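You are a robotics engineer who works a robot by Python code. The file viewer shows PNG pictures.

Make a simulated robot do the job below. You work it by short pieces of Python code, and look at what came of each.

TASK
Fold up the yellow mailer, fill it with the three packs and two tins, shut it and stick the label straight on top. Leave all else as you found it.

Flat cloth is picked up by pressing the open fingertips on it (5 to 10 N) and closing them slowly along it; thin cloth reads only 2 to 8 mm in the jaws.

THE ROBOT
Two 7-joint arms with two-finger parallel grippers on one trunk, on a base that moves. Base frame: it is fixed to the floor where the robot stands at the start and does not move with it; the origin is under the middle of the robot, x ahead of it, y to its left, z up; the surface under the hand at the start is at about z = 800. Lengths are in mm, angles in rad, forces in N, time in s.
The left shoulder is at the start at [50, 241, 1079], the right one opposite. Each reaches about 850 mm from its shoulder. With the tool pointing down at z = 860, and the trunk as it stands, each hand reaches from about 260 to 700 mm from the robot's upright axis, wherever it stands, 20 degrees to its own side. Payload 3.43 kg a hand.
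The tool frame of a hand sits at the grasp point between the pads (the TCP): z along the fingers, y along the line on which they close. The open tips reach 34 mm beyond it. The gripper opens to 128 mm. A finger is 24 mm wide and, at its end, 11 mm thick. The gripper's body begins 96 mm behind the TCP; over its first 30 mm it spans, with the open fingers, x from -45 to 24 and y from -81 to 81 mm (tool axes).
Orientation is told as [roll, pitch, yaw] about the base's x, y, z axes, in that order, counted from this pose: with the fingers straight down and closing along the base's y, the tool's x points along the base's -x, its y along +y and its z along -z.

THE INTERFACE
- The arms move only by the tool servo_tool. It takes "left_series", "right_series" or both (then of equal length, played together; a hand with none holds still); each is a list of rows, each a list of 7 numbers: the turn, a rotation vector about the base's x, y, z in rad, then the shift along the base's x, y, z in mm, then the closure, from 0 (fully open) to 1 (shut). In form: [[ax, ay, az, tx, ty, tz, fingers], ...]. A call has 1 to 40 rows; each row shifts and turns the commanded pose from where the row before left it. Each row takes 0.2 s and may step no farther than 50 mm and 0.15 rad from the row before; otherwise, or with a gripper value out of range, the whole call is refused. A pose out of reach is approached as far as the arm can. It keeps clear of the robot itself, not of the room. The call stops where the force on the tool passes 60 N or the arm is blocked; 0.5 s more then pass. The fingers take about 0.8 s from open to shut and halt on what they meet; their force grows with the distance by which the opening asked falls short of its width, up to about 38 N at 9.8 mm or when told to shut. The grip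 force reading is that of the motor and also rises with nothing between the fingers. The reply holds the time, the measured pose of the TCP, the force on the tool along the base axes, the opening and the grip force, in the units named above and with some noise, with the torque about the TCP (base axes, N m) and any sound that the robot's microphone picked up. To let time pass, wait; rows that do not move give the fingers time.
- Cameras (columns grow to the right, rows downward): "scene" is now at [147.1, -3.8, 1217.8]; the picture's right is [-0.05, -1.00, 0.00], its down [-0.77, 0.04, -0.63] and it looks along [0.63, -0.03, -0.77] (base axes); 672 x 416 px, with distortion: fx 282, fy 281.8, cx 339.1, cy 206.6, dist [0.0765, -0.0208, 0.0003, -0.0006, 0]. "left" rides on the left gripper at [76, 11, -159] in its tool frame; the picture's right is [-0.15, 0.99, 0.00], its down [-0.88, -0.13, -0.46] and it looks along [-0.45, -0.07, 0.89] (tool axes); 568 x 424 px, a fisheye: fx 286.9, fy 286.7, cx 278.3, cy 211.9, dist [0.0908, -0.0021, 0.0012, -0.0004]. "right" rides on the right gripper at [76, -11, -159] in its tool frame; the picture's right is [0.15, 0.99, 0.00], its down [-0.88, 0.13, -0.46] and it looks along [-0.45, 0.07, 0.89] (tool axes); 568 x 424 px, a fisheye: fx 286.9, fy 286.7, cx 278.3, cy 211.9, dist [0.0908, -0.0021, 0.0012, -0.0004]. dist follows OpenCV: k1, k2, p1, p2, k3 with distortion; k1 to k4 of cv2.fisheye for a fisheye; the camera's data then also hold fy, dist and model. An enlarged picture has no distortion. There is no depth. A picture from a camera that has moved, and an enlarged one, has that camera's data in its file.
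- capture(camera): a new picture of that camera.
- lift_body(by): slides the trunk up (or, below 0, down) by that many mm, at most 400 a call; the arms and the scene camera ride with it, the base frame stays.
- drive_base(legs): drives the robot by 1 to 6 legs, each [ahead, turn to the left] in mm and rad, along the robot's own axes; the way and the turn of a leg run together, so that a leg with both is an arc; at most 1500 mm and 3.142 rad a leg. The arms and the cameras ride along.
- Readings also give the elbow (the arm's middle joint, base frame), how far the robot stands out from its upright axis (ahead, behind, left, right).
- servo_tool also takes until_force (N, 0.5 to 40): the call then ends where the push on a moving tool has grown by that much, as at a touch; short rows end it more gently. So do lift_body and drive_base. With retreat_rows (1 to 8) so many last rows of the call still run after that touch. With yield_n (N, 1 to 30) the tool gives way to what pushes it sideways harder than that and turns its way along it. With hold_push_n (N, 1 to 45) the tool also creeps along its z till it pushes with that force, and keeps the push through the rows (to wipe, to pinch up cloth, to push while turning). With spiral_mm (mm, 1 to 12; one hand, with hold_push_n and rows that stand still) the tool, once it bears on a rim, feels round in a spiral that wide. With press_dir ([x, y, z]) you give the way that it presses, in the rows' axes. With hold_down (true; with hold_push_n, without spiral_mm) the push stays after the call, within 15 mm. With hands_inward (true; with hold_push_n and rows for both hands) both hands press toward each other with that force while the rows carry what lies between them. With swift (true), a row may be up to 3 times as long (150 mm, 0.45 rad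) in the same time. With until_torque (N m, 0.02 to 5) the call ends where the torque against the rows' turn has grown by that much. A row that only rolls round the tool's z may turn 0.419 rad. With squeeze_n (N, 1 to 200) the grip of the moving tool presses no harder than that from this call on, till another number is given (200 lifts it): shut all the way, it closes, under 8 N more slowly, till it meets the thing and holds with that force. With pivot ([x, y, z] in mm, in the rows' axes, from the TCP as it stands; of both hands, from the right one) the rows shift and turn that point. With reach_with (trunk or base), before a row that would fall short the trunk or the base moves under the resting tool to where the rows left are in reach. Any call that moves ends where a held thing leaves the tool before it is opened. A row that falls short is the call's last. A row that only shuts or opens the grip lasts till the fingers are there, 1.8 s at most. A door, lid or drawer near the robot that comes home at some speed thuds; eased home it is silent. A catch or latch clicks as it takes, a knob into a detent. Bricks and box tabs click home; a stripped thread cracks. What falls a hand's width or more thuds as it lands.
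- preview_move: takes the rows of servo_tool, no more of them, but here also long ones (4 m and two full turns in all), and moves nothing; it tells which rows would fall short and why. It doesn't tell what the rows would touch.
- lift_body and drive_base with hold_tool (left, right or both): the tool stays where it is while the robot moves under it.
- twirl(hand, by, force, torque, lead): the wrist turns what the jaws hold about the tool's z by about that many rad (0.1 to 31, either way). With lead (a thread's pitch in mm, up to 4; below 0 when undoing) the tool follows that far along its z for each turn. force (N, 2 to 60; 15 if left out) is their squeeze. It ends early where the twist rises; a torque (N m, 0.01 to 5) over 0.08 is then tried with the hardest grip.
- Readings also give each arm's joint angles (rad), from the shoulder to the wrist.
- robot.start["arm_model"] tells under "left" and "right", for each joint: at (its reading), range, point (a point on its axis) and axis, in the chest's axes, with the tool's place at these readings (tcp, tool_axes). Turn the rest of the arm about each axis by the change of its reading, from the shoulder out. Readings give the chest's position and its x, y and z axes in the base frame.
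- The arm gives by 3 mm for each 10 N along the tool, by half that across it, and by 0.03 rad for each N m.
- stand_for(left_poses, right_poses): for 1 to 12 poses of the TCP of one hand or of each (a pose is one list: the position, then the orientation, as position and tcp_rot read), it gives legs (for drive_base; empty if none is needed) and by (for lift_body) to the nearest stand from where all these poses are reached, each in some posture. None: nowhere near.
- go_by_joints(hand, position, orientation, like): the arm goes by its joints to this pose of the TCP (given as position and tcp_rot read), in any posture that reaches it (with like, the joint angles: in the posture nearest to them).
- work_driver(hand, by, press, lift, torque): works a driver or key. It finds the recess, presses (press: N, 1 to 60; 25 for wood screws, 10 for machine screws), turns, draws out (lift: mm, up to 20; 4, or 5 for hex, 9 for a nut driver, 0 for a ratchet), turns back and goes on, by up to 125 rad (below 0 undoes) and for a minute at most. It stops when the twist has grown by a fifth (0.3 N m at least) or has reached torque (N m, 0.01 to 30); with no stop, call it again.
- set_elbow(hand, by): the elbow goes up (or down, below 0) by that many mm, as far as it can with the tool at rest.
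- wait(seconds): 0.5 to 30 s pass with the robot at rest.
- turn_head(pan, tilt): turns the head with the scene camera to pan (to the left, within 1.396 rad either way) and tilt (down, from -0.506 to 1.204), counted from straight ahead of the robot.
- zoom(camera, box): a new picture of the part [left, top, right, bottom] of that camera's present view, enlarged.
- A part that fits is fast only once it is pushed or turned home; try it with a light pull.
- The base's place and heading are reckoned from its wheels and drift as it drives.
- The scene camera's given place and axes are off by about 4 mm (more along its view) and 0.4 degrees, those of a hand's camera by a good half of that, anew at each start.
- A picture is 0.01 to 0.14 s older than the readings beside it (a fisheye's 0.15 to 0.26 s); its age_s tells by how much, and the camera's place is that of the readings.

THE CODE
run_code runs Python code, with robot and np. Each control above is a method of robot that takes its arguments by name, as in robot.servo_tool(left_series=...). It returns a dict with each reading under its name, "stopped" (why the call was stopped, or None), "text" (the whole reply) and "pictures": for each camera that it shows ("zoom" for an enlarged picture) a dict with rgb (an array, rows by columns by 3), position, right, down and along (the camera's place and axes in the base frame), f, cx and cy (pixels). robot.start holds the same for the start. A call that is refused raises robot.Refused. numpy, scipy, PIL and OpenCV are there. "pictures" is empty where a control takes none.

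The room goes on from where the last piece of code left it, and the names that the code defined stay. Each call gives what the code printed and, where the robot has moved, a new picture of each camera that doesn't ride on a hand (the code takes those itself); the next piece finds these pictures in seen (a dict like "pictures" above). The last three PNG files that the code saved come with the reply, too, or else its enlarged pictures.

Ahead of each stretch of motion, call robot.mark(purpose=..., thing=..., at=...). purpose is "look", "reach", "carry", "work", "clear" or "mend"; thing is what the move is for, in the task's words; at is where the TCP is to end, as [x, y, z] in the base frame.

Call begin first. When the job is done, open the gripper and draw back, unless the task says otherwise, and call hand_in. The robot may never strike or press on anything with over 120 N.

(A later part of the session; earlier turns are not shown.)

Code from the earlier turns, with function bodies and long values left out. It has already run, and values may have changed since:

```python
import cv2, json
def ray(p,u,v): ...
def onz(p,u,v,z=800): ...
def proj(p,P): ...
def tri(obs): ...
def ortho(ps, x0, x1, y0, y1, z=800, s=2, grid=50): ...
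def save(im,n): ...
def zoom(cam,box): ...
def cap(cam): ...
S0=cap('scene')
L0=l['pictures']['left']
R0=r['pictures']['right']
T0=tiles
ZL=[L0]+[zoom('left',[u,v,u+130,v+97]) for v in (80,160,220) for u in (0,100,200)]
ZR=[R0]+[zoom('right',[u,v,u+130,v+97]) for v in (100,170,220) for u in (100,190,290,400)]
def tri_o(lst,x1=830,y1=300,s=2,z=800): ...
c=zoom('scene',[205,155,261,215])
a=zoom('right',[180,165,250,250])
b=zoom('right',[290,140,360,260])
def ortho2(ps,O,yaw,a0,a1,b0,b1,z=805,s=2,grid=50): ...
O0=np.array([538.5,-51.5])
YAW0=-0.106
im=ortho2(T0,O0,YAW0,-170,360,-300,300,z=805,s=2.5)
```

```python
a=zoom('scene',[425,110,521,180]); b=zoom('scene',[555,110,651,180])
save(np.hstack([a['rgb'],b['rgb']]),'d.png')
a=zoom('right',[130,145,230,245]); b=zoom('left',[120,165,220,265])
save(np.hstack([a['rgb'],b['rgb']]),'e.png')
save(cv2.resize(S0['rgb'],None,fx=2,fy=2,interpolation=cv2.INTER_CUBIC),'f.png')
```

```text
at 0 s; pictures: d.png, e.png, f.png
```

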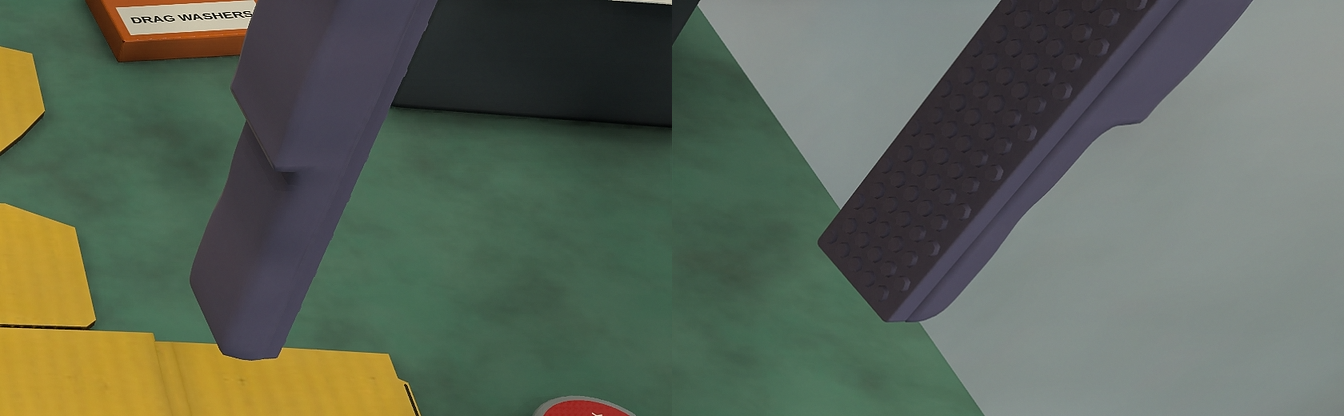

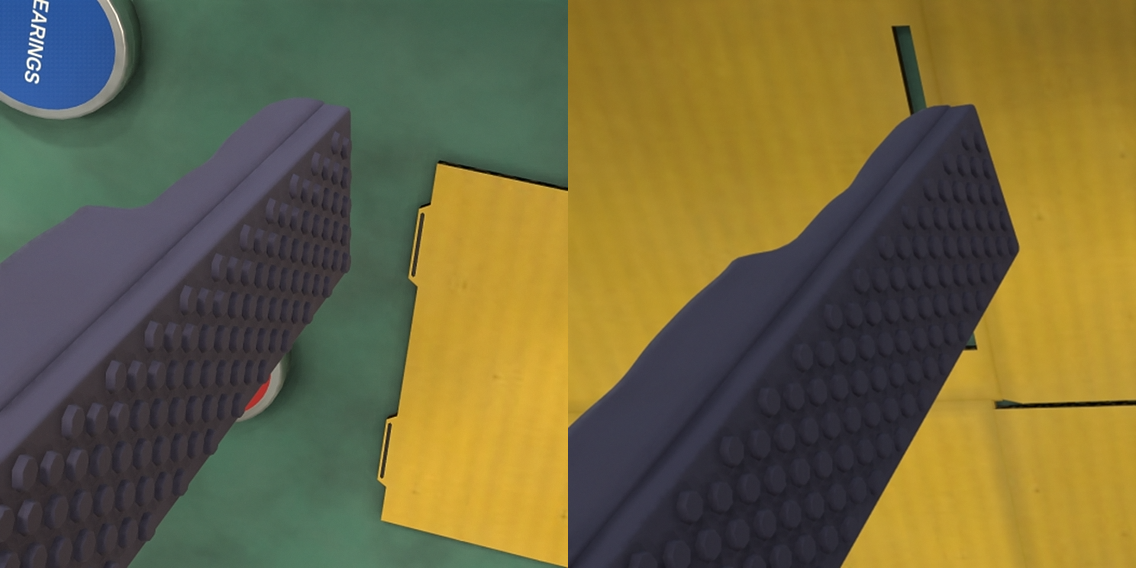

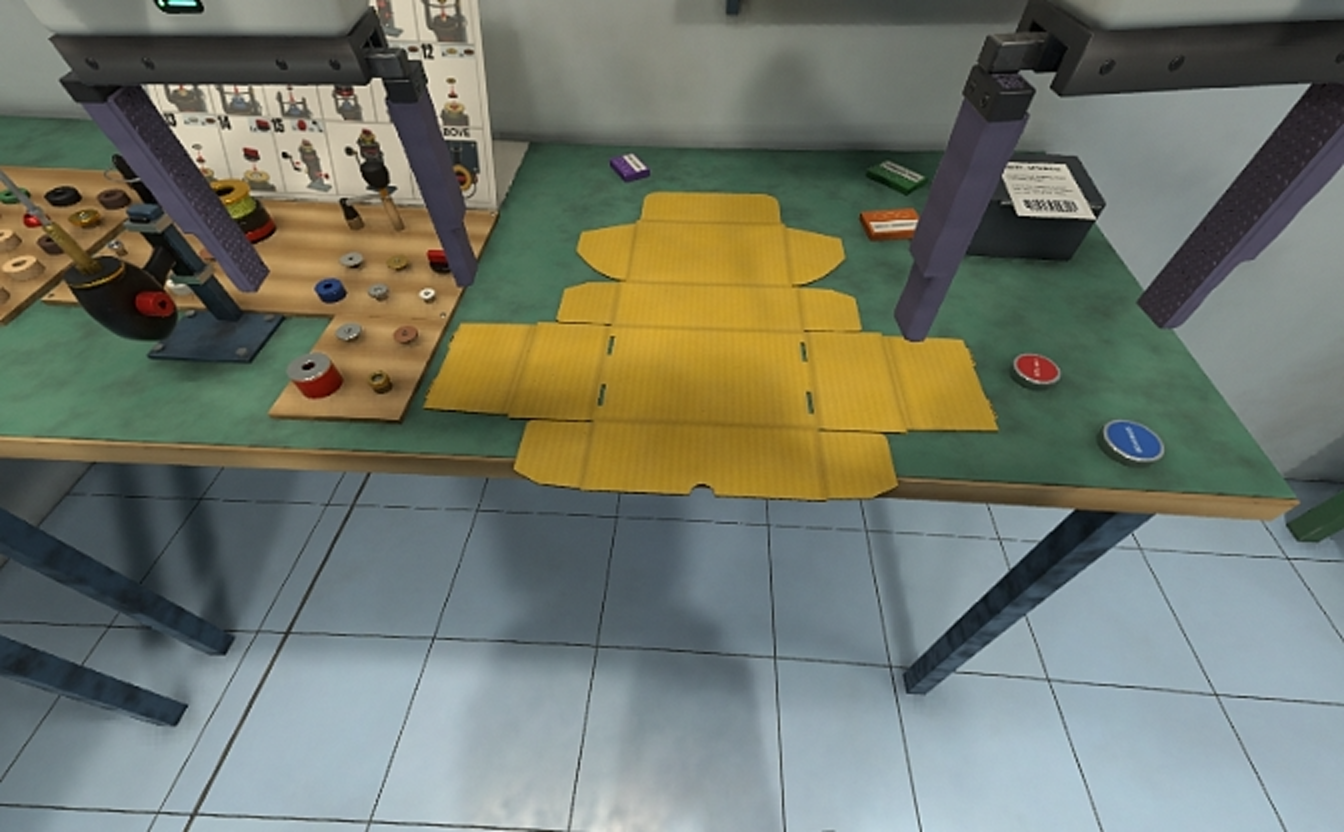

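```python
from scipy.spatial.transform import Rotation as Rot, Slerp
from scipy.optimize import least_squares
RD=np.diag([-1.,1,-1])
def Rx(a): return Rot.from_rotvec([a,0,0]).as_matrix()
def Ry(a): return Rot.from_rotvec([0,a,0]).as_matrix()
def Rz(a): return Rot.from_rotvec([0,0,a]).as_matrix()
def R_of(rpy): return Rz(rpy[2])@Ry(rpy[1])@Rx(rpy[0])@RD
def rpy_of(R): return Rot.from_matrix(R@RD.T).as_euler('xyz')
rad=np.radians
ST=dict(robot.start)
CMD={h:[np.array(ST[h+'_position'],float),R_of(ST[h+'_tcp_rot']),0.0] for h in ('left','right')}
BOX=dict(O=np.array([538.5,-51.5,800.]),yaw=-0.108)
def W(p): return BOX['O']+Rz(BOX['yaw'])@np.asarray(p,float)
def Wd(d): return Rz(BOX['yaw'])@np.asarray(d,float)
def Bx(P): return Rz(-BOX['yaw'])@(np.asarray(P,float)-BOX['O'])
def ori(fwd=0,lean=0,spin=0,yaw=0):
    # box frame, degrees. fwd>0: fingers point forward; lean>0: fingers point to the left; spin about own axis first; yaw last
    return Rz(BOX['yaw']+rad(yaw))@Rx(rad(lean))@Ry(-rad(fwd))@Rz(rad(spin))@RD
def g_of(w): return float(np.clip(1-w/128.,0,1))
def pose(pt,R,w,off=(0,0,34)):
    # pose whose tool point 'off' is at box point pt
    return [W(pt)-R@np.asarray(off,float),R,g_of(w)]
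def interp(A,B,t):
    rv=Rot.from_matrix(B[1]@A[1].T).as_rotvec()
    return [A[0]+(B[0]-A[0])*t,Rot.from_rotvec(rv*t).as_matrix()@A[1],A[2]+(B[2]-A[2])*t]
def cost(A,B,mm,rr): return max(np.linalg.norm(B[0]-A[0])/mm,Rot.from_matrix(B[1]@A[1].T).magnitude()/rr,abs(B[2]-A[2])/0.25)
def line(A,B,mm=40,rr=0.13):
    n=max(1,int(np.ceil(cost(A,B,mm,rr)-1e-9))); return [interp(A,B,(i+1)/n) for i in range(n)]
def path(A,wps,mm=40,rr=0.13,blend=0,n=None):
    pts=[A]+list(wps); dense=[A]
    cur=A
    for i in range(1,len(pts)):
        P=pts[i]
        if blend and i<len(pts)-1:
            N=pts[i+1]; Q=pts[i-1]
            t0=min(0.5,blend/max(1e-6,np.linalg.norm(P[0]-Q[0]))); t1=min(0.5,blend/max(1e-6,np.linalg.norm(N[0]-P[0])))
            a=interp(P,Q,t0); b=interp(P,N,t1)
            dense+=line(cur,a,2,0.01)
            dense+=[interp(interp(a,P,t),interp(P,b,t),t) for t in np.linspace(0,1,21)[1:]]
            cur=b
        else: dense+=line(cur,P,2,0.01); cur=P
    s=np.concatenate([[0],np.cumsum([cost(dense[i],dense[i+1],mm,rr) for i in range(len(dense)-1)])])
    n=n or max(1,int(np.ceil(s[-1]-1e-6))); out=[]
    for k in range(1,n+1):
        t=s[-1]*k/n; i=min(len(s)-2,max(0,np.searchsorted(s,t)-1)); out.append(interp(dense[i],dense[i+1],min(1,(t-s[i])/max(1e-9,s[i+1]-s[i]))))
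    return out
def rows_of(A,ps):
    out=[]
    for P in ps:
        out.append([float(x) for x in list(Rot.from_matrix(P[1]@A[1].T).as_rotvec())+list(P[0]-A[0])+[np.clip(P[2],0,1)]]); A=P
    return out
def meas(h): return [np.array(ST[h+'_position'],float),R_of(ST[h+'_tcp_rot']),CMD[h][2]]
def show(r=None):
    r=r or ST
    print('t',r['time'],'stopped:',r['stopped'])
    for h in ('left','right'):
        P,R,_=meas(h)
        print(' ',h,'tip(box)',Bx(P+R@[0,0,34]).round(1),'dcmd',(Rz(-BOX['yaw'])@(P-CMD[h][0])).round(1),'drot',Rot.from_matrix(R@CMD[h][1].T).as_rotvec().round(3),'F(box)',(Rz(-BOX['yaw'])@np.array(r[h+'_force'])).round(1),'M',r[h+'_moment'],'w',r[h+'_width'],'gf',r[h+'_gripper_force'])
    known=('time','left_','right_','trunk travel','robot x','stands out','chest','head pan')
    for ln in r['text'].split('\n'):
        if ln.strip() and not ln.startswith(known): print('  |',ln)
def upd(r):
    ST.update({k:v for k,v in r.items() if k!='pictures'}); return r
def series(L,R):
    n=max(len(L or []),len(R or [])); kw={}
    for h,ps in (('left',L),('right',R)):
        if ps: kw[h+'_series']=rows_of(CMD[h],list(ps)+[ps[-1]]*(n-len(ps)))
    return kw
def go(L=None,R=None,quiet=False,**k):
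    r=upd(robot.servo_tool(**series(L,R),**k))
    for h,ps in (('left',L),('right',R)):
        if ps:
            CMD[h]=[ps[-1][0].copy(),ps[-1][1].copy(),ps[-1][2]]
            if r['stopped'] or 'hold_push_n' in k or 'yield_n' in k: CMD[h]=meas(h)
    if not quiet or r['stopped']: show(r)
    return r
def pre(L=None,R=None):
    r=robot.preview_move(**series(L,R)); print(r['text']); return r
def mark(p,t,P): robot.mark(purpose=p,thing=t,at=[float(x) for x in P[0]])
AM=robot.start['arm_model']
def fk(h,q):
    m=AM[h]; R=np.eye(3); t=np.zeros(3); pts=[]
    for i in range(7):
        p=np.array(m['point'][i]); pts.append(R@p+t)
        Ri=Rot.from_rotvec(np.array(m['axis'][i])*(q[i]-m['at'][i])).as_matrix()
        t=R@(p-Ri@p)+t; R=R@Ri
    return R@np.array(m['tcp'])+t,R@np.array(m['tool_axes']).T,pts
def ik(h,P,q0=None,chest=None,hd=None):
    chest=np.array(ST['chest position'] if chest is None else chest,float); Rc=np.array(ST['chest axes']).T if hd is None else Rz(hd)
    p=Rc.T@(P[0]-chest); R=Rc.T@P[1]; rg=np.array(AM[h]['range'])
    q0=np.clip(np.array(ST[h+'_joint angles'] if q0 is None else q0),rg[:,0]+.021,rg[:,1]-.021)
    def f(q):
        a,b,_=fk(h,q); return np.concatenate([a-p,200*Rot.from_matrix(b@R.T).as_rotvec(),0.5*(q-q0)])
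    s=least_squares(f,q0,bounds=(rg[:,0]+.02,rg[:,1]-.02),max_nfev=60)
    return s.x,np.linalg.norm(s.fun[:6])
hold=pose([5,85,8],ori(fwd=10),128)
fr=pose([-138,-70,-14],ori(fwd=40),0)
print(rpy_of(hold[1]),hold[0],fr[0])
for d in (0,60,120,160):
    ch=[d,-0.05*d,1078.5]; hd=-0.1 if d else 0
    print(d,[(np.round(q,2).tolist(),round(e,1)) for q,e in (ik('left',hold,chest=ch,hd=hd),ik('right',fr,chest=ch,hd=hd),ik('right',pose([215,-101,0],ori(),128),chest=ch,hd=hd))])
pre(L=path(CMD['left'],[pose([5,85,60],ori(fwd=10),128),hold],blend=40),R=path(CMD['right'],[pose([-175,-70,20],ori(fwd=40),0),fr],blend=30))
```

```text
[ 0.         -0.17453293 -0.108     ] [546.76339367  33.10220807 841.4834636 ] [ 372.03127659 -103.86138281  812.04551107]
0 [([1.53, 0.25, -1.52, 1.36, -1.77, 1.5, -2.13], np.float64(0.0)), ([1.31, 0.49, -1.74, 2.45, -2.57, 1.88, -1.16], np.float64(0.0)), ([1.54, -0.03, -1.48, 0.13, -1.68, 1.35, -2.87], np.float64(54.1))]
60 [([1.5, 0.48, -1.5, 1.76, -1.79, 1.57, -1.88], np.float64(0.0)), ([1.34, 0.28, -1.83, 2.49, -2.53, 1.99, -1.0], np.float64(4.1)), ([1.55, -0.15, -1.56, 0.13, -1.59, 1.44, -2.86], np.float64(31.4))]
120 [([1.48, 0.52, -1.49, 1.99, -1.8, 1.62, -1.69], np.float64(0.0)), ([1.55, -0.09, -2.01, 2.49, -2.2, 1.99, -0.49], np.float64(22.8)), ([1.55, 0.02, -1.54, 0.51, -1.61, 1.57, -2.65], np.float64(0.0))]
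160 [([1.47, 0.53, -1.48, 2.13, -1.8, 1.65, -1.57], np.float64(0.0)), ([1.6, -0.34, -2.04, 2.49, -2.02, 1.99, -0.21], np.float64(28.6)), ([1.53, 0.23, -1.52, 0.95, -1.63, 1.58, -2.41], np.float64(0.0))]
right hand would fall short: row 5, 6 (row 5: joint 4 at its end (1 is at the shoulder); short by 35.0 mm and 0.105 rad; another posture of the arm reaches the last pose; with reach_with the robot looks for a place from which the rows are in reach)
at 0 s; pictures: scene
```

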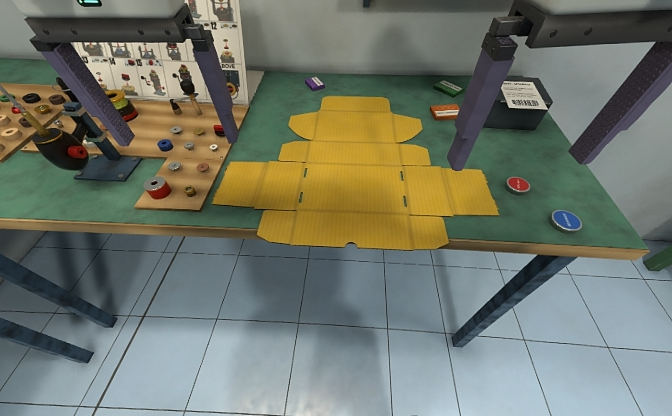

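```python
robot.mark(purpose='reach',thing='yellow mailer',at=[float(x) for x in CMD['right'][0]])
r=upd(robot.lift_body(by=80,hold_tool='both')); show(r); print(r['chest position'])
CMD['left']=meas('left'); CMD['right']=meas('right')
FW=35
def front_push(th,r_=55,b=-60,fwd=FW,clear=0):
    t=rad(th); ph=rad(90-fwd)
    n=np.array([-np.sin(t),-np.cos(t)]); e=np.array([-np.cos(t),np.sin(t)]); H=np.array([-66.5,3.0])
    if th<90-fwd: E=H+77*e+3*n+(77-r_)*np.array([np.cos(ph),-np.sin(ph)])
    else: E=H+r_*e+3*n
    E=E+clear*np.array([-np.sin(ph),-np.cos(ph)])
    return pose([E[0],b,E[1]],ori(fwd=fwd),0,off=(-12,0,34))
hold=pose([8,85,16],ori(fwd=0),128)
f0=front_push(0,clear=10); f00=[f0[0]-45*f0[1][:,2],f0[1],1.0]
Lp=path(CMD['left'],[pose([8,85,70],ori(),128),hold],blend=40,n=8)
Rp=path(CMD['right'],[f00,f0],blend=30,n=8)
pre(L=Lp,R=Rp+[front_push(t) for t in range(0,130,12)])
print([Bx(p[0]+p[1]@[-12,0,34]).round() for p in Rp])
```

```text
t 1.9 stopped: None
  left tip(box) [-79.3 242.5 170.2] dcmd [-0.   0.1 -0.5] drot [0. 0. 0.] F(box) [ 0.  -0.4  0.6] M [0.03, -0.04, 0.02] w 128.0 gf 0.0
  right tip(box) [-136.6 -180.6  198.9] dcmd [-0.1  0.1  0. ] drot [0. 0. 0.] F(box) [-0.1  0.1 -0.2] M [-0.01, -0.02, 0.04] w 127.9 gf 0.1
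[0.6, -0.1, 1159.8]
every row is in reach
[array([-130., -162.,  171.]), array([-136., -144.,  143.]), array([-141., -127.,  116.]), array([-147., -109.,   89.]), array([-153.,  -92.,   62.]), array([-159.,  -74.,   35.]), array([-158.,  -61.,    6.]), array([-139.,  -60.,  -24.])]
at 2 s; pictures: scene
```

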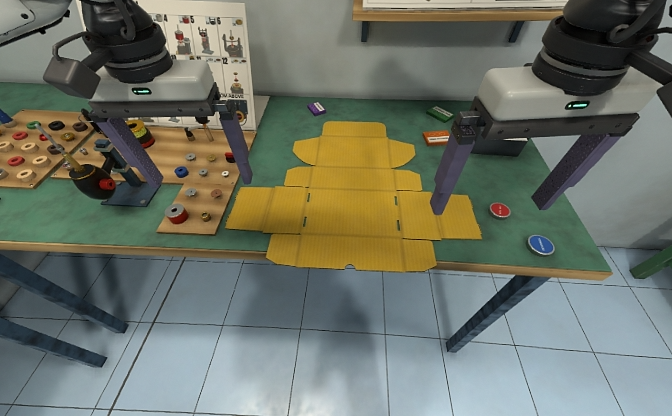

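```python
S1=seen['scene']
mark('reach','yellow mailer',hold)
go(L=Lp,R=Rp)
mark('work','yellow mailer base (hold down)',pose([8,85,3],ori(),128))
r=go(L=path(CMD['left'],[pose([8,85,-2],ori(),128)],mm=3),until_force=4)
r=go(L=[CMD['left']]*3,hold_push_n=18,hold_down=True)
L1=cap('left');R1=cap('right')
save(np.hstack([L1['rgb'],R1['rgb']]),'a.png')
```

```text
t 4.2 stopped: None
  left tip(box) [11.6 86.3 17.8] dcmd [3.6 1.3 1.8] drot [-0.001 -0.002  0.004] F(box) [ 0.3 -0.4 -0.2] M [-0.01, -0.01, 0.02] w 128.0 gf 0.0
  right tip(box) [-148.4  -56.8  -33. ] dcmd [ 0.4  3.4 -2.4] drot [-0.003 -0.004 -0.006] F(box) [-0.9 -0.5 -0.4] M [0.0, -0.03, -0.01] w 0.0 gf 29.0
  | left joints allow a turn about the tool's z of: [0.524, -5.411]
  | right joints allow a turn about the tool's z of: [4.363, -2.618]
t 6.2 stopped: stopped in row 6 (left hand): the force on the tool changed by as much as was asked; the commanded pose now lies on the row's line, as far along as the tool got
  left tip(box) [ 9.  85.   2.2] dcmd [0. 0. 0.] drot [0. 0. 0.] F(box) [0.4 0.  0.6] M [0.0, -0.01, 0.02] w 128.0 gf 0.1
  right tip(box) [-148.5  -57.   -32.9] dcmd [ 0.3  3.1 -2.3] drot [-0.003 -0.004 -0.006] F(box) [-0.4 -0.1  0.7] M [0.0, 0.0, -0.01] w 0.0 gf 28.8
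  | left joints allow a turn about the tool's z of: [0.524, -5.411]
  | stopped in row 6 (left hand): the force on the tool changed by as much as was asked; the commanded pose now lies on the row's line, as far along as the tool got
t 7.0 stopped: None
  left tip(box) [ 9. 85.  2.] dcmd [0. 0. 0.] drot [0. 0. 0.] F(box) [-2.3  1.7 18.5] M [0.08, 0.13, -0.01] w 128.0 gf 0.0
  right tip(box) [-150.3  -56.4  -31.8] dcmd [-1.6  3.7 -1.3] drot [-0.003 -0.008 -0.004] F(box) [-0.2  0.3  0. ] M [0.03, 0.01, 0.0] w 0.0 gf 28.9
  | left joints allow a turn about the tool's z of: [0.524, -5.411]
at 7 s; pictures: scene, a.png
```

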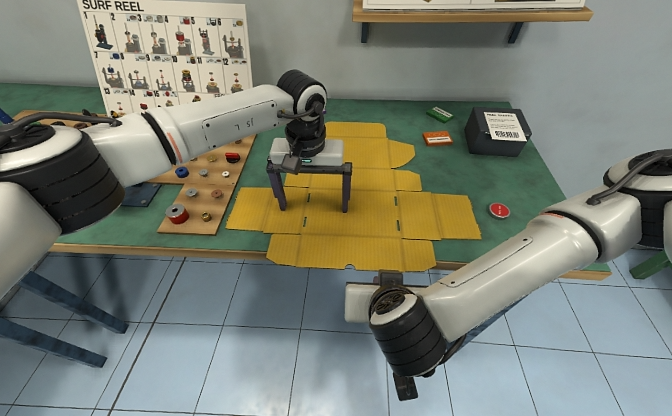

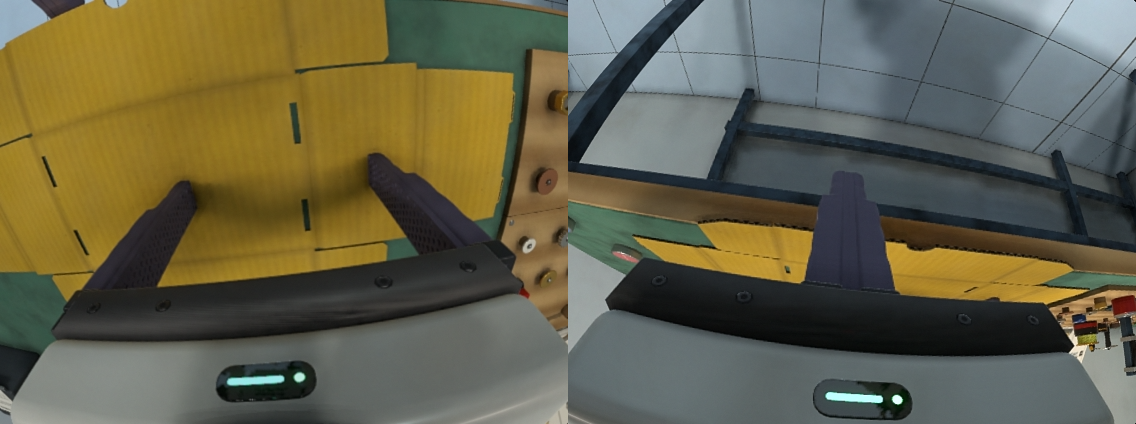

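```python
ps=[front_push(t) for t in (0,10,20,30,40,50,60,70,80,90,100,108,115)]
mark('work','front wall of the mailer',ps[-1])
go(R=ps)
r=upd(robot.wait(seconds=1.0)); show(r)
L2=cap('left');R2=cap('right')
save(np.hstack([L2['rgb'],R2['rgb']]),'a.png')
save(ortho2(L1,BOX['O'],BOX['yaw'],-160,110,-160,290,z=802.3,s=3,grid=20),'b.png')
```

```text
t 10.0 stopped: None
  left tip(box) [ 9.8 85.6  1.7] dcmd [ 0.6  0.6 -0.3] drot [-0.    -0.004  0.011] F(box) [ 0.1  1.  17.2] M [0.1, 0.08, 0.26] w 128.0 gf 0.0
  right tip(box) [-56.9 -57.5  47.4] dcmd [-1.2  2.7  0.1] drot [-0.004 -0.004 -0.004] F(box) [-3.2  0.9  1.3] M [0.01, 0.03, 0.03] w 0.0 gf 28.8
  | right joints allow a turn about the tool's z of: [4.887, -2.269]
t 11.0 stopped: None
  left tip(box) [ 9.8 85.6  1.7] dcmd [ 0.6  0.6 -0.3] drot [-0.    -0.004  0.011] F(box) [ 0.9  1.1 16.7] M [0.11, 0.09, 0.27] w 128.0 gf 0.0
  right tip(box) [-56.8 -57.5  47.4] dcmd [-1.2  2.7  0.1] drot [-0.004 -0.005 -0.004] F(box) [-3.3  0.7  1.3] M [0.02, 0.03, 0.02] w 0.0 gf 28.9
at 11 s; pictures: scene, a.png, b.png
```

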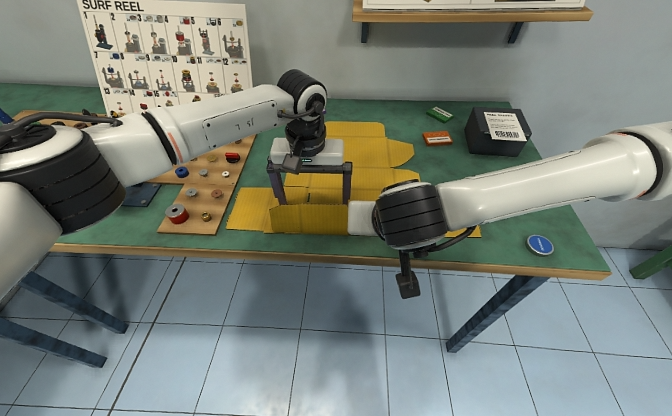

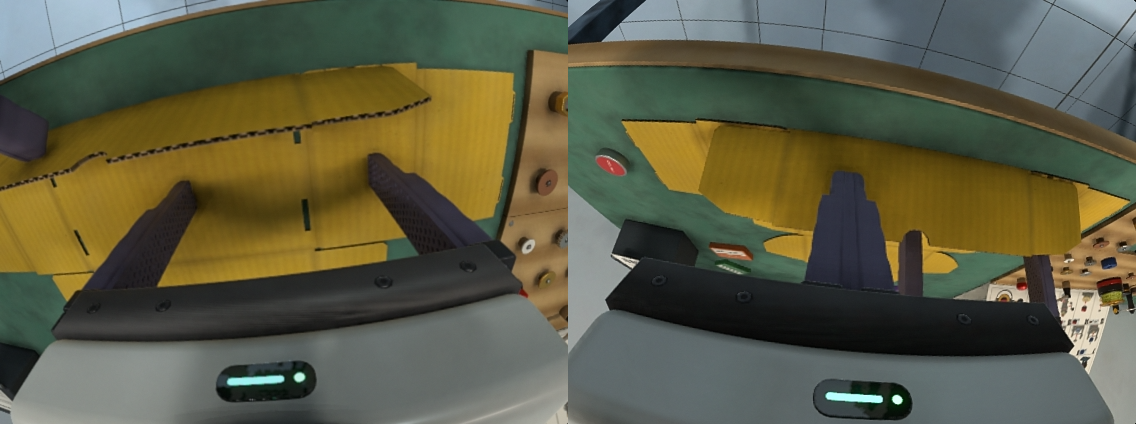

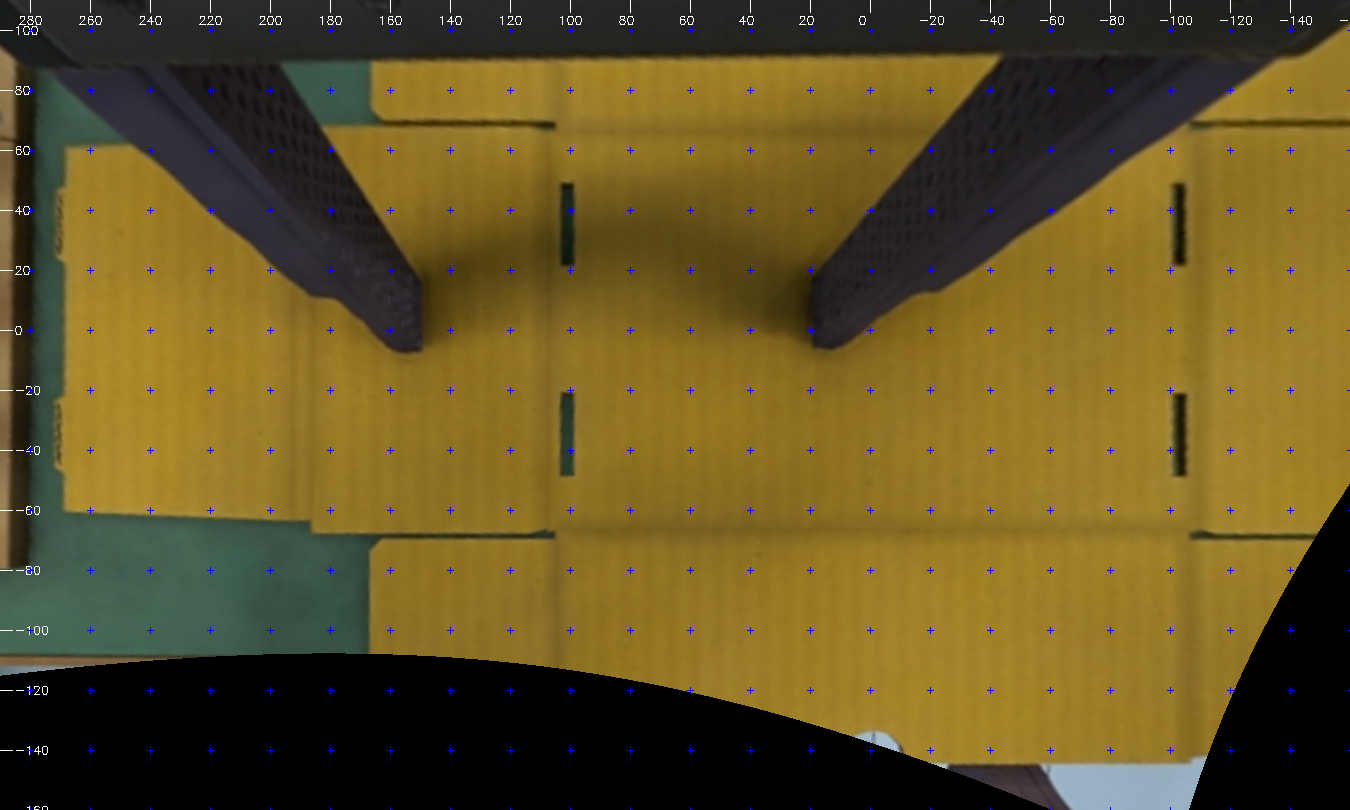

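```python
def wire(p,polys,im=None,col=(255,0,0),k=1):
    im=(cv2.resize(p['rgb'],None,fx=k,fy=k,interpolation=cv2.INTER_CUBIC) if im is None else im)
    for poly in polys:
        pts=[]
        for i in range(len(poly)-1):
            for t in np.linspace(0,1,8): pts.append(W(np.array(poly[i])*(1-t)+np.array(poly[i+1])*t))
        uv=(proj(p,pts)+.5)*k-.5
        cv2.polylines(im,[np.round(uv*16).astype(np.int32)],False,col,1,cv2.LINE_AA,4)
    return im
def fw_edge(th):
    t=rad(th); a=-66.5-77*np.cos(t); h=2.5+77*np.sin(t); return [(a,-104,h),(a,104,h)]
ps=[front_push(t) for t in (105,95,85,75)]
mark('work','front wall of the mailer',ps[-1])
go(R=ps)
r=upd(robot.wait(seconds=0.5)); show(r)
L3=cap('left')
save(np.hstack([wire(L2,[fw_edge(t) for t in (110,115,120)],k=1.5),wire(L3,[fw_edge(t) for t in (70,80,90,100)],k=1.5)]),'a.png')
```

```text
t 12.8 stopped: None
  left tip(box) [ 9.9 85.6  1.7] dcmd [ 0.7  0.6 -0.3] drot [-0.    -0.004  0.011] F(box) [-1.   1.  17.4] M [0.12, 0.13, 0.29] w 128.0 gf 0.1
  right tip(box) [-92.4 -56.7  45.8] dcmd [ 0.9  3.5 -2.7] drot [-0.004 -0.004 -0.006] F(box) [-0.8  0.  -0.8] M [0.01, 0.05, -0.03] w 0.0 gf 28.7
  | right joints allow a turn about the tool's z of: [4.712, -2.443]
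t 13.3 stopped: None
  left tip(box) [ 9.9 85.6  1.7] dcmd [ 0.7  0.6 -0.3] drot [-0.    -0.004  0.011] F(box) [-0.5  0.5 16.9] M [0.1, 0.12, 0.29] w 128.0 gf 0.1
  right tip(box) [-92.4 -56.7  45.9] dcmd [ 0.9  3.5 -2.6] drot [-0.004 -0.004 -0.006] F(box) [-1.3  0.4 -0.6] M [0.0, 0.06, -0.02] w 0.0 gf 28.6
at 13 s; pictures: scene, a.png
```

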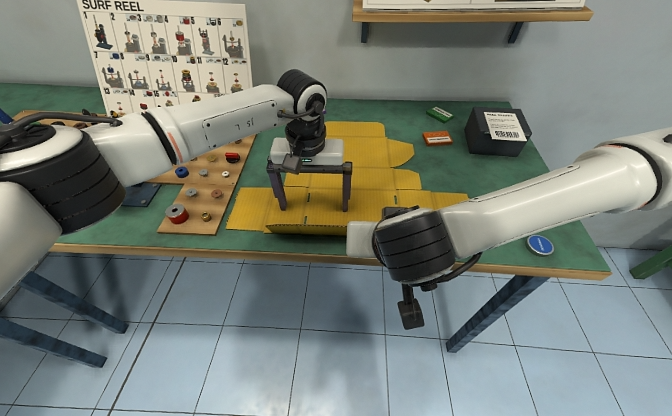

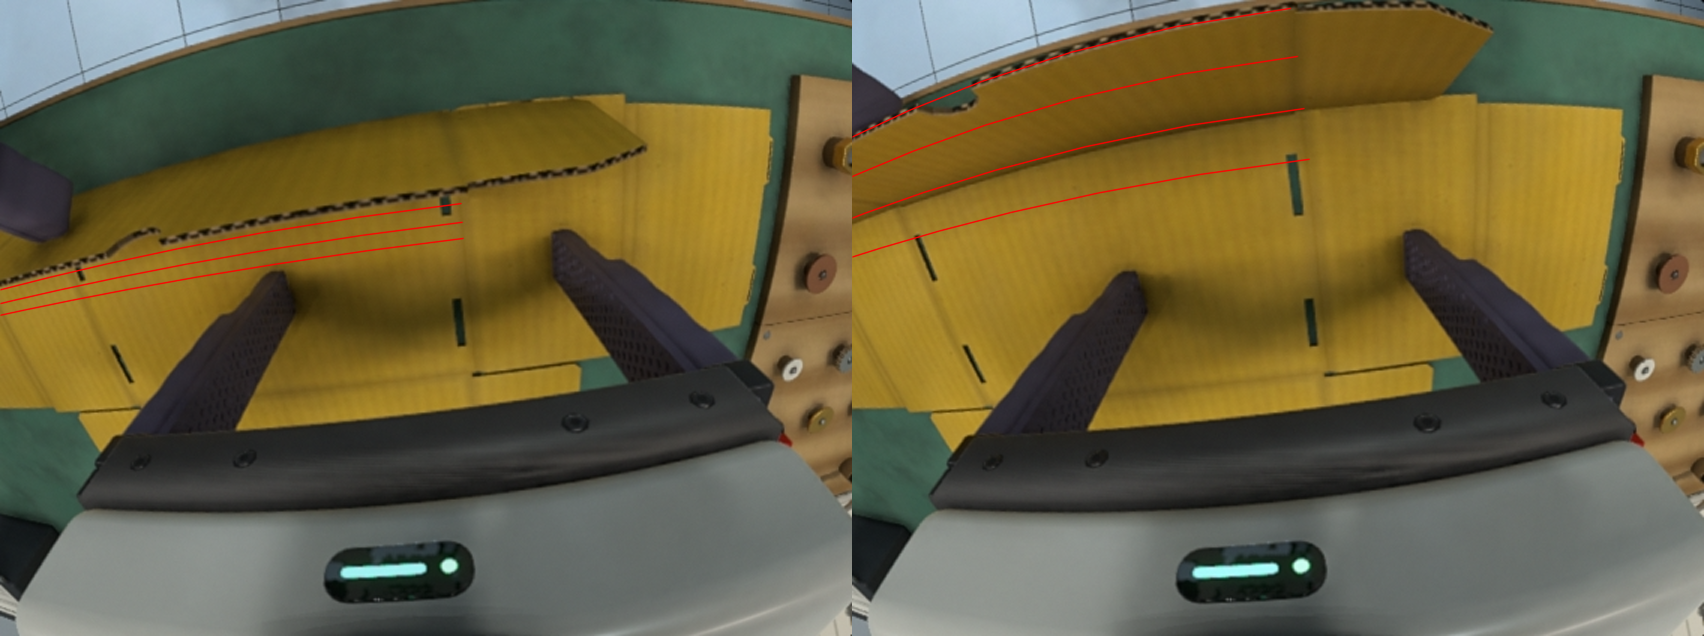

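```python
ps=[front_push(t) for t in (65,55)]
mark('work','front wall of the mailer',ps[-1])
go(R=ps)
r=upd(robot.wait(seconds=1.0)); show(r)
L4=cap('left'); Z=zoom('scene',[250,170,370,260])
save(np.hstack([wire(L4,[fw_edge(t) for t in (50,55,60,65,70)],k=1.5)[:416],wire(Z,[fw_edge(t) for t in (50,55,60,65,70)])]),'a.png')
```

```text
t 14.1 stopped: None
  left tip(box) [ 9.9 85.6  1.7] dcmd [ 0.7  0.6 -0.3] drot [-0.    -0.004  0.011] F(box) [ 0.2  1.  16.9] M [0.08, 0.11, 0.25] w 128.0 gf 0.0
  right tip(box) [-110.1  -56.3   39.5] dcmd [ 0.   3.9 -0.1] drot [-0.004 -0.008 -0.005] F(box) [-0.5  0.2  0.4] M [0.03, -0.01, 0.01] w 0.0 gf 29.2
  | right joints allow a turn about the tool's z of: [4.712, -2.618]
t 15.1 stopped: None
  left tip(box) [ 9.9 85.6  1.7] dcmd [ 0.7  0.6 -0.3] drot [-0.    -0.004  0.011] F(box) [-0.9  0.7 17.8] M [0.1, 0.11, 0.26] w 128.0 gf 0.2
  right tip(box) [-110.2  -56.2   39.2] dcmd [ 0.   4.  -0.3] drot [-0.003 -0.005 -0.004] F(box) [ 0.3 -0.7 -0.4] M [0.02, 0.0, -0.01] w 0.0 gf 28.6
at 15 s; pictures: scene, a.png
```

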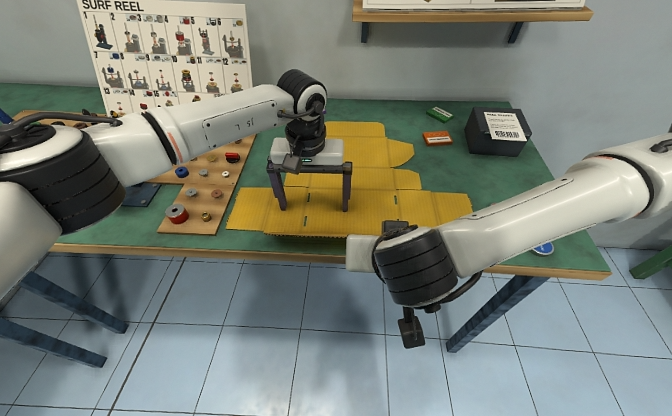

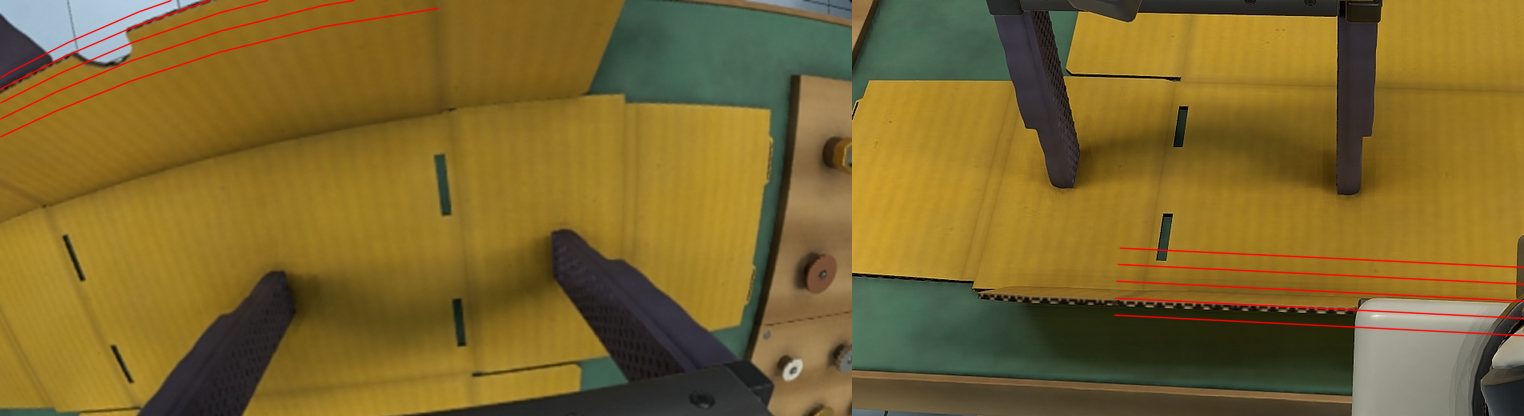

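```python
ps=[front_push(t,r_=r_) for t,r_ in ((65,55),(80,57),(95,60),(110,62),(122,62),(133,62),(140,62),(145,62))]
mark('work','front wall of the mailer',ps[-1])
go(R=ps)
r=upd(robot.wait(seconds=1.0)); show(r)
L5=cap('left'); Z=zoom('scene',[250,150,370,240])
save(np.hstack([wire(L5,[fw_edge(t) for t in (120,130,140,150)],k=1.5)[100:516],wire(Z,[fw_edge(t) for t in (120,130,140,150)])]),'a.png')
```

```text
t 17.0 stopped: None
  left tip(box) [ 9.8 85.6  1.7] dcmd [ 0.6  0.6 -0.3] drot [-0.    -0.004  0.011] F(box) [ 0.7  0.2 16.8] M [0.11, 0.06, 0.25] w 128.0 gf 0.0
  right tip(box) [-28.1 -56.9  36.9] dcmd [-1.2  3.2  2.5] drot [-0.002 -0.012 -0.003] F(box) [-2.1 -0.8  6.3] M [-0.05, -0.1, -0.05] w 0.0 gf 28.9
  | right joints allow a turn about the tool's z of: [4.887, -2.094]
t 18.2 stopped: None
  left tip(box) [ 9.8 85.6  1.7] dcmd [ 0.6  0.6 -0.3] drot [-0.    -0.004  0.011] F(box) [ 0.9  0.5 15.4] M [0.11, 0.1, 0.26] w 128.0 gf 0.1
  right tip(box) [-27.8 -56.8  36.5] dcmd [-0.9  3.2  2.1] drot [-0.002 -0.014 -0.003] F(box) [-1.8 -0.4  5.7] M [-0.02, -0.13, 0.0] w 0.0 gf 28.5
at 18 s; pictures: scene, a.png
```

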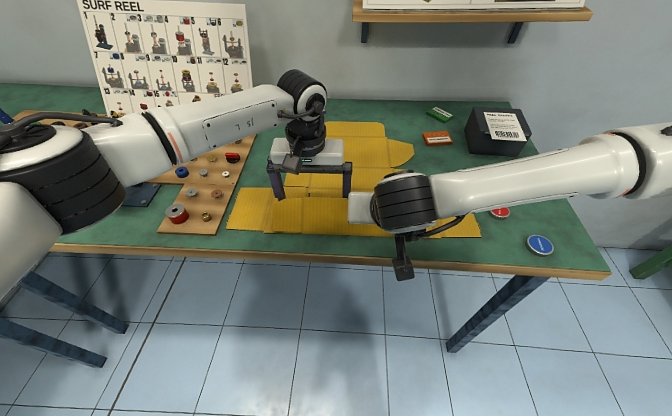

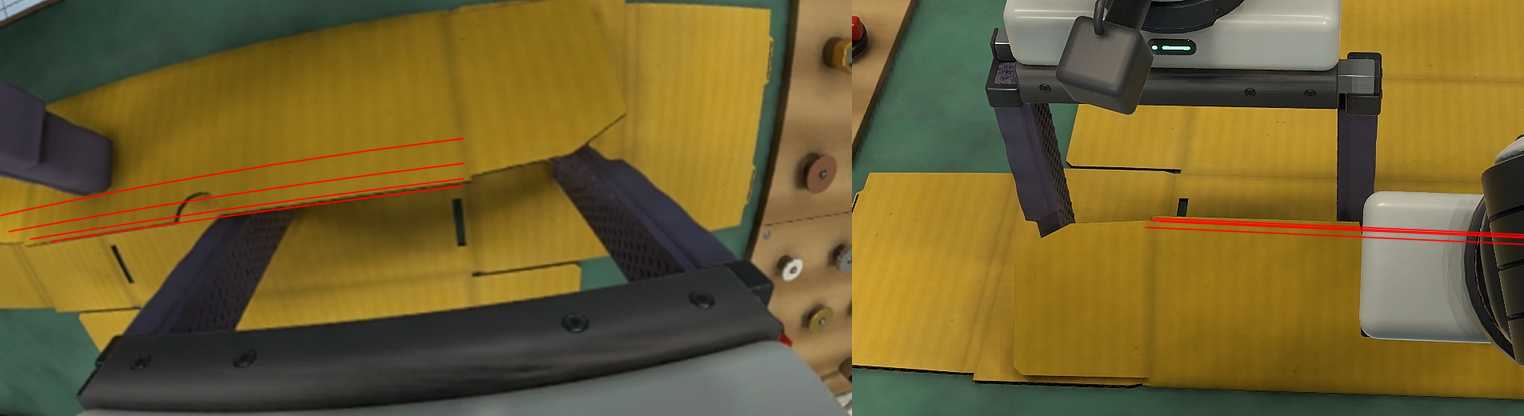

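```python
ps=[front_push(t,r_=62) for t in (132,115,95,78)]+[front_push(62,r_=62,b=-85),front_push(60,r_=62,b=-120)]
mark('clear','front wall of the mailer',ps[-1])
go(R=ps)
L6=cap('left'); Z=zoom('scene',[250,160,370,250])
save(np.hstack([wire(L6,[fw_edge(t) for t in (60,70,80,90)],k=1.5)[:416],wire(Z,[fw_edge(t) for t in (60,70,80,90)])]),'a.png')
```

```text
t 19.8 stopped: None
  left tip(box) [ 9.9 85.6  1.7] dcmd [ 0.7  0.6 -0.3] drot [-0.    -0.004  0.011] F(box) [-0.1 -0.4 17.6] M [0.15, 0.09, 0.26] w 128.0 gf 0.0
  right tip(box) [-111.2 -116.9   47.7] dcmd [-1.4  3.1 -0.8] drot [-0.001 -0.007 -0.003] F(box) [-0.1  0.9  0.2] M [-0.01, 0.02, -0.01] w 0.0 gf 28.9
  | right joints allow a turn about the tool's z of: [4.887, -2.269]
at 20 s; pictures: scene, a.png
```

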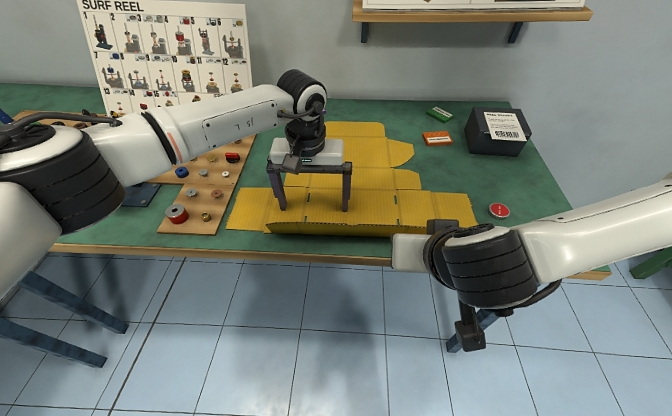

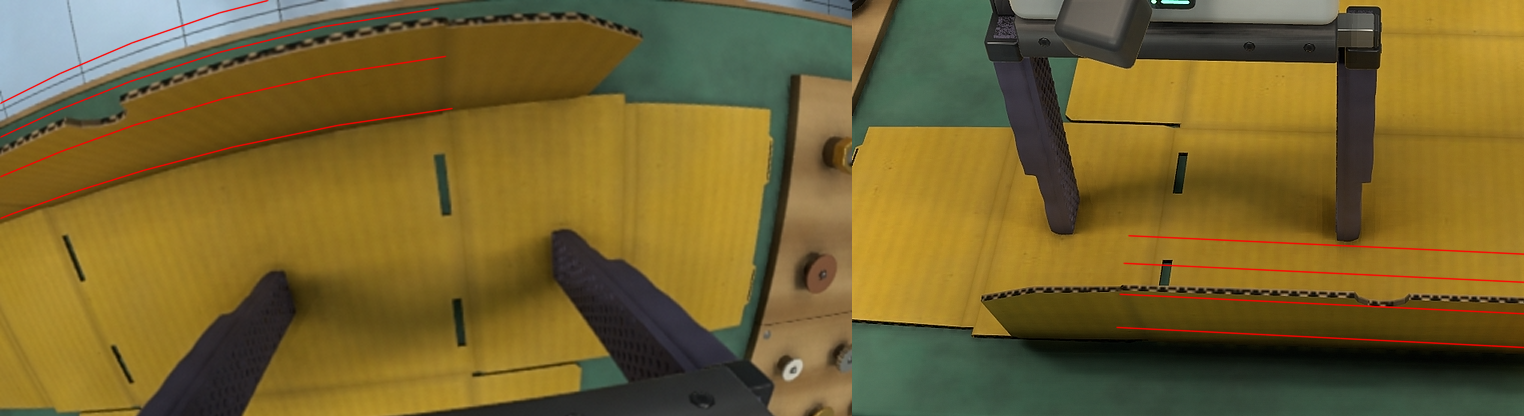

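```python
def outer(h,pt,R,w):
    # pose with the tip edge of the outer finger's pad at pt (right hand: the -y finger, left hand: the +y finger)
    return pose(pt,R,w,off=(0,(-1 if h=='right' else 1)*w/2,34))
e0=outer('right',[112,-174,22],ori(lean=4),76)
wp=[pose([-125,-130,105],ori(fwd=28),30),outer('right',[20,-172,100],ori(fwd=10,lean=4),76),outer('right',[108,-174,70],ori(lean=4),76),e0]
Rp=path(CMD['right'],wp,blend=45)
print(len(Rp),[Bx(p[0]+p[1]@[0,0,34]).round() for p in Rp])
pre(R=Rp+[outer('right',[112,-174,0],ori(lean=4),76)])
```

```text
9 [array([-119., -126.,   83.]), array([ -96., -131.,  103.]), array([ -61., -132.,  104.]), array([ -26., -133.,  103.]), array([   9., -134.,  101.]), array([  44., -135.,   94.]), array([  77., -135.,   83.]), array([ 106., -136.,   61.]), array([ 112., -136.,   25.])]
every row is in reach
at 20 s; pictures: scene
```

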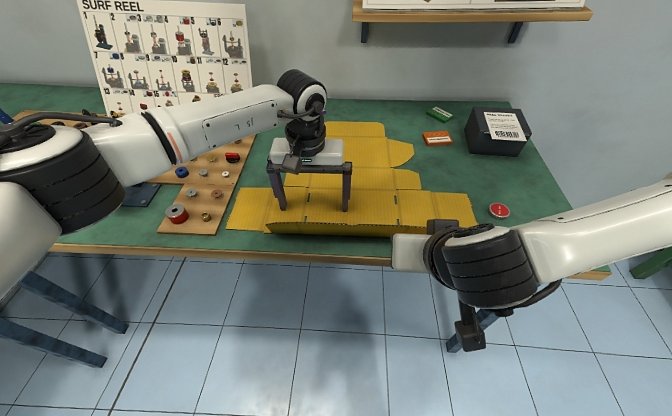

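```python
mark('reach','back right ear of the mailer',e0)
go(R=Rp)
R7=cap('right')
def fingers(h,w=None):
    P,R,_=meas(h); w=ST[h+'_width'] if w is None else w; out=[]
    for s in (-1,1):
        out.append([tuple(Bx(P+R@np.array(q))) for q in ((12,s*w/2,-10),(12,s*w/2,34),(-12,s*w/2,34),(-12,s*w/2,-10))])
    return out
save(wire(R7,fingers('right'),k=2),'a.png')
save(ortho2(R7,BOX['O'],BOX['yaw'],-20,200,-290,-40,z=802.3,s=4,grid=20),'b.png')
```

```text
t 22.0 stopped: None
  left tip(box) [ 9.8 85.6  1.7] dcmd [ 0.6  0.6 -0.3] drot [-0.    -0.004  0.009] F(box) [ 0.7  0.1 19. ] M [0.21, 0.08, 0.33] w 128.0 gf 0.0
  right tip(box) [ 112.7 -133.2   23.9] dcmd [ 0.6  2.9 -0.8] drot [-0.    -0.004 -0.002] F(box) [ 0.8  0.5 -0.3] M [0.01, -0.01, 0.0] w 75.5 gf 0.0
  | right joints allow a turn about the tool's z of: [5.585, -0.349]
at 22 s; pictures: scene, a.png, b.png
```

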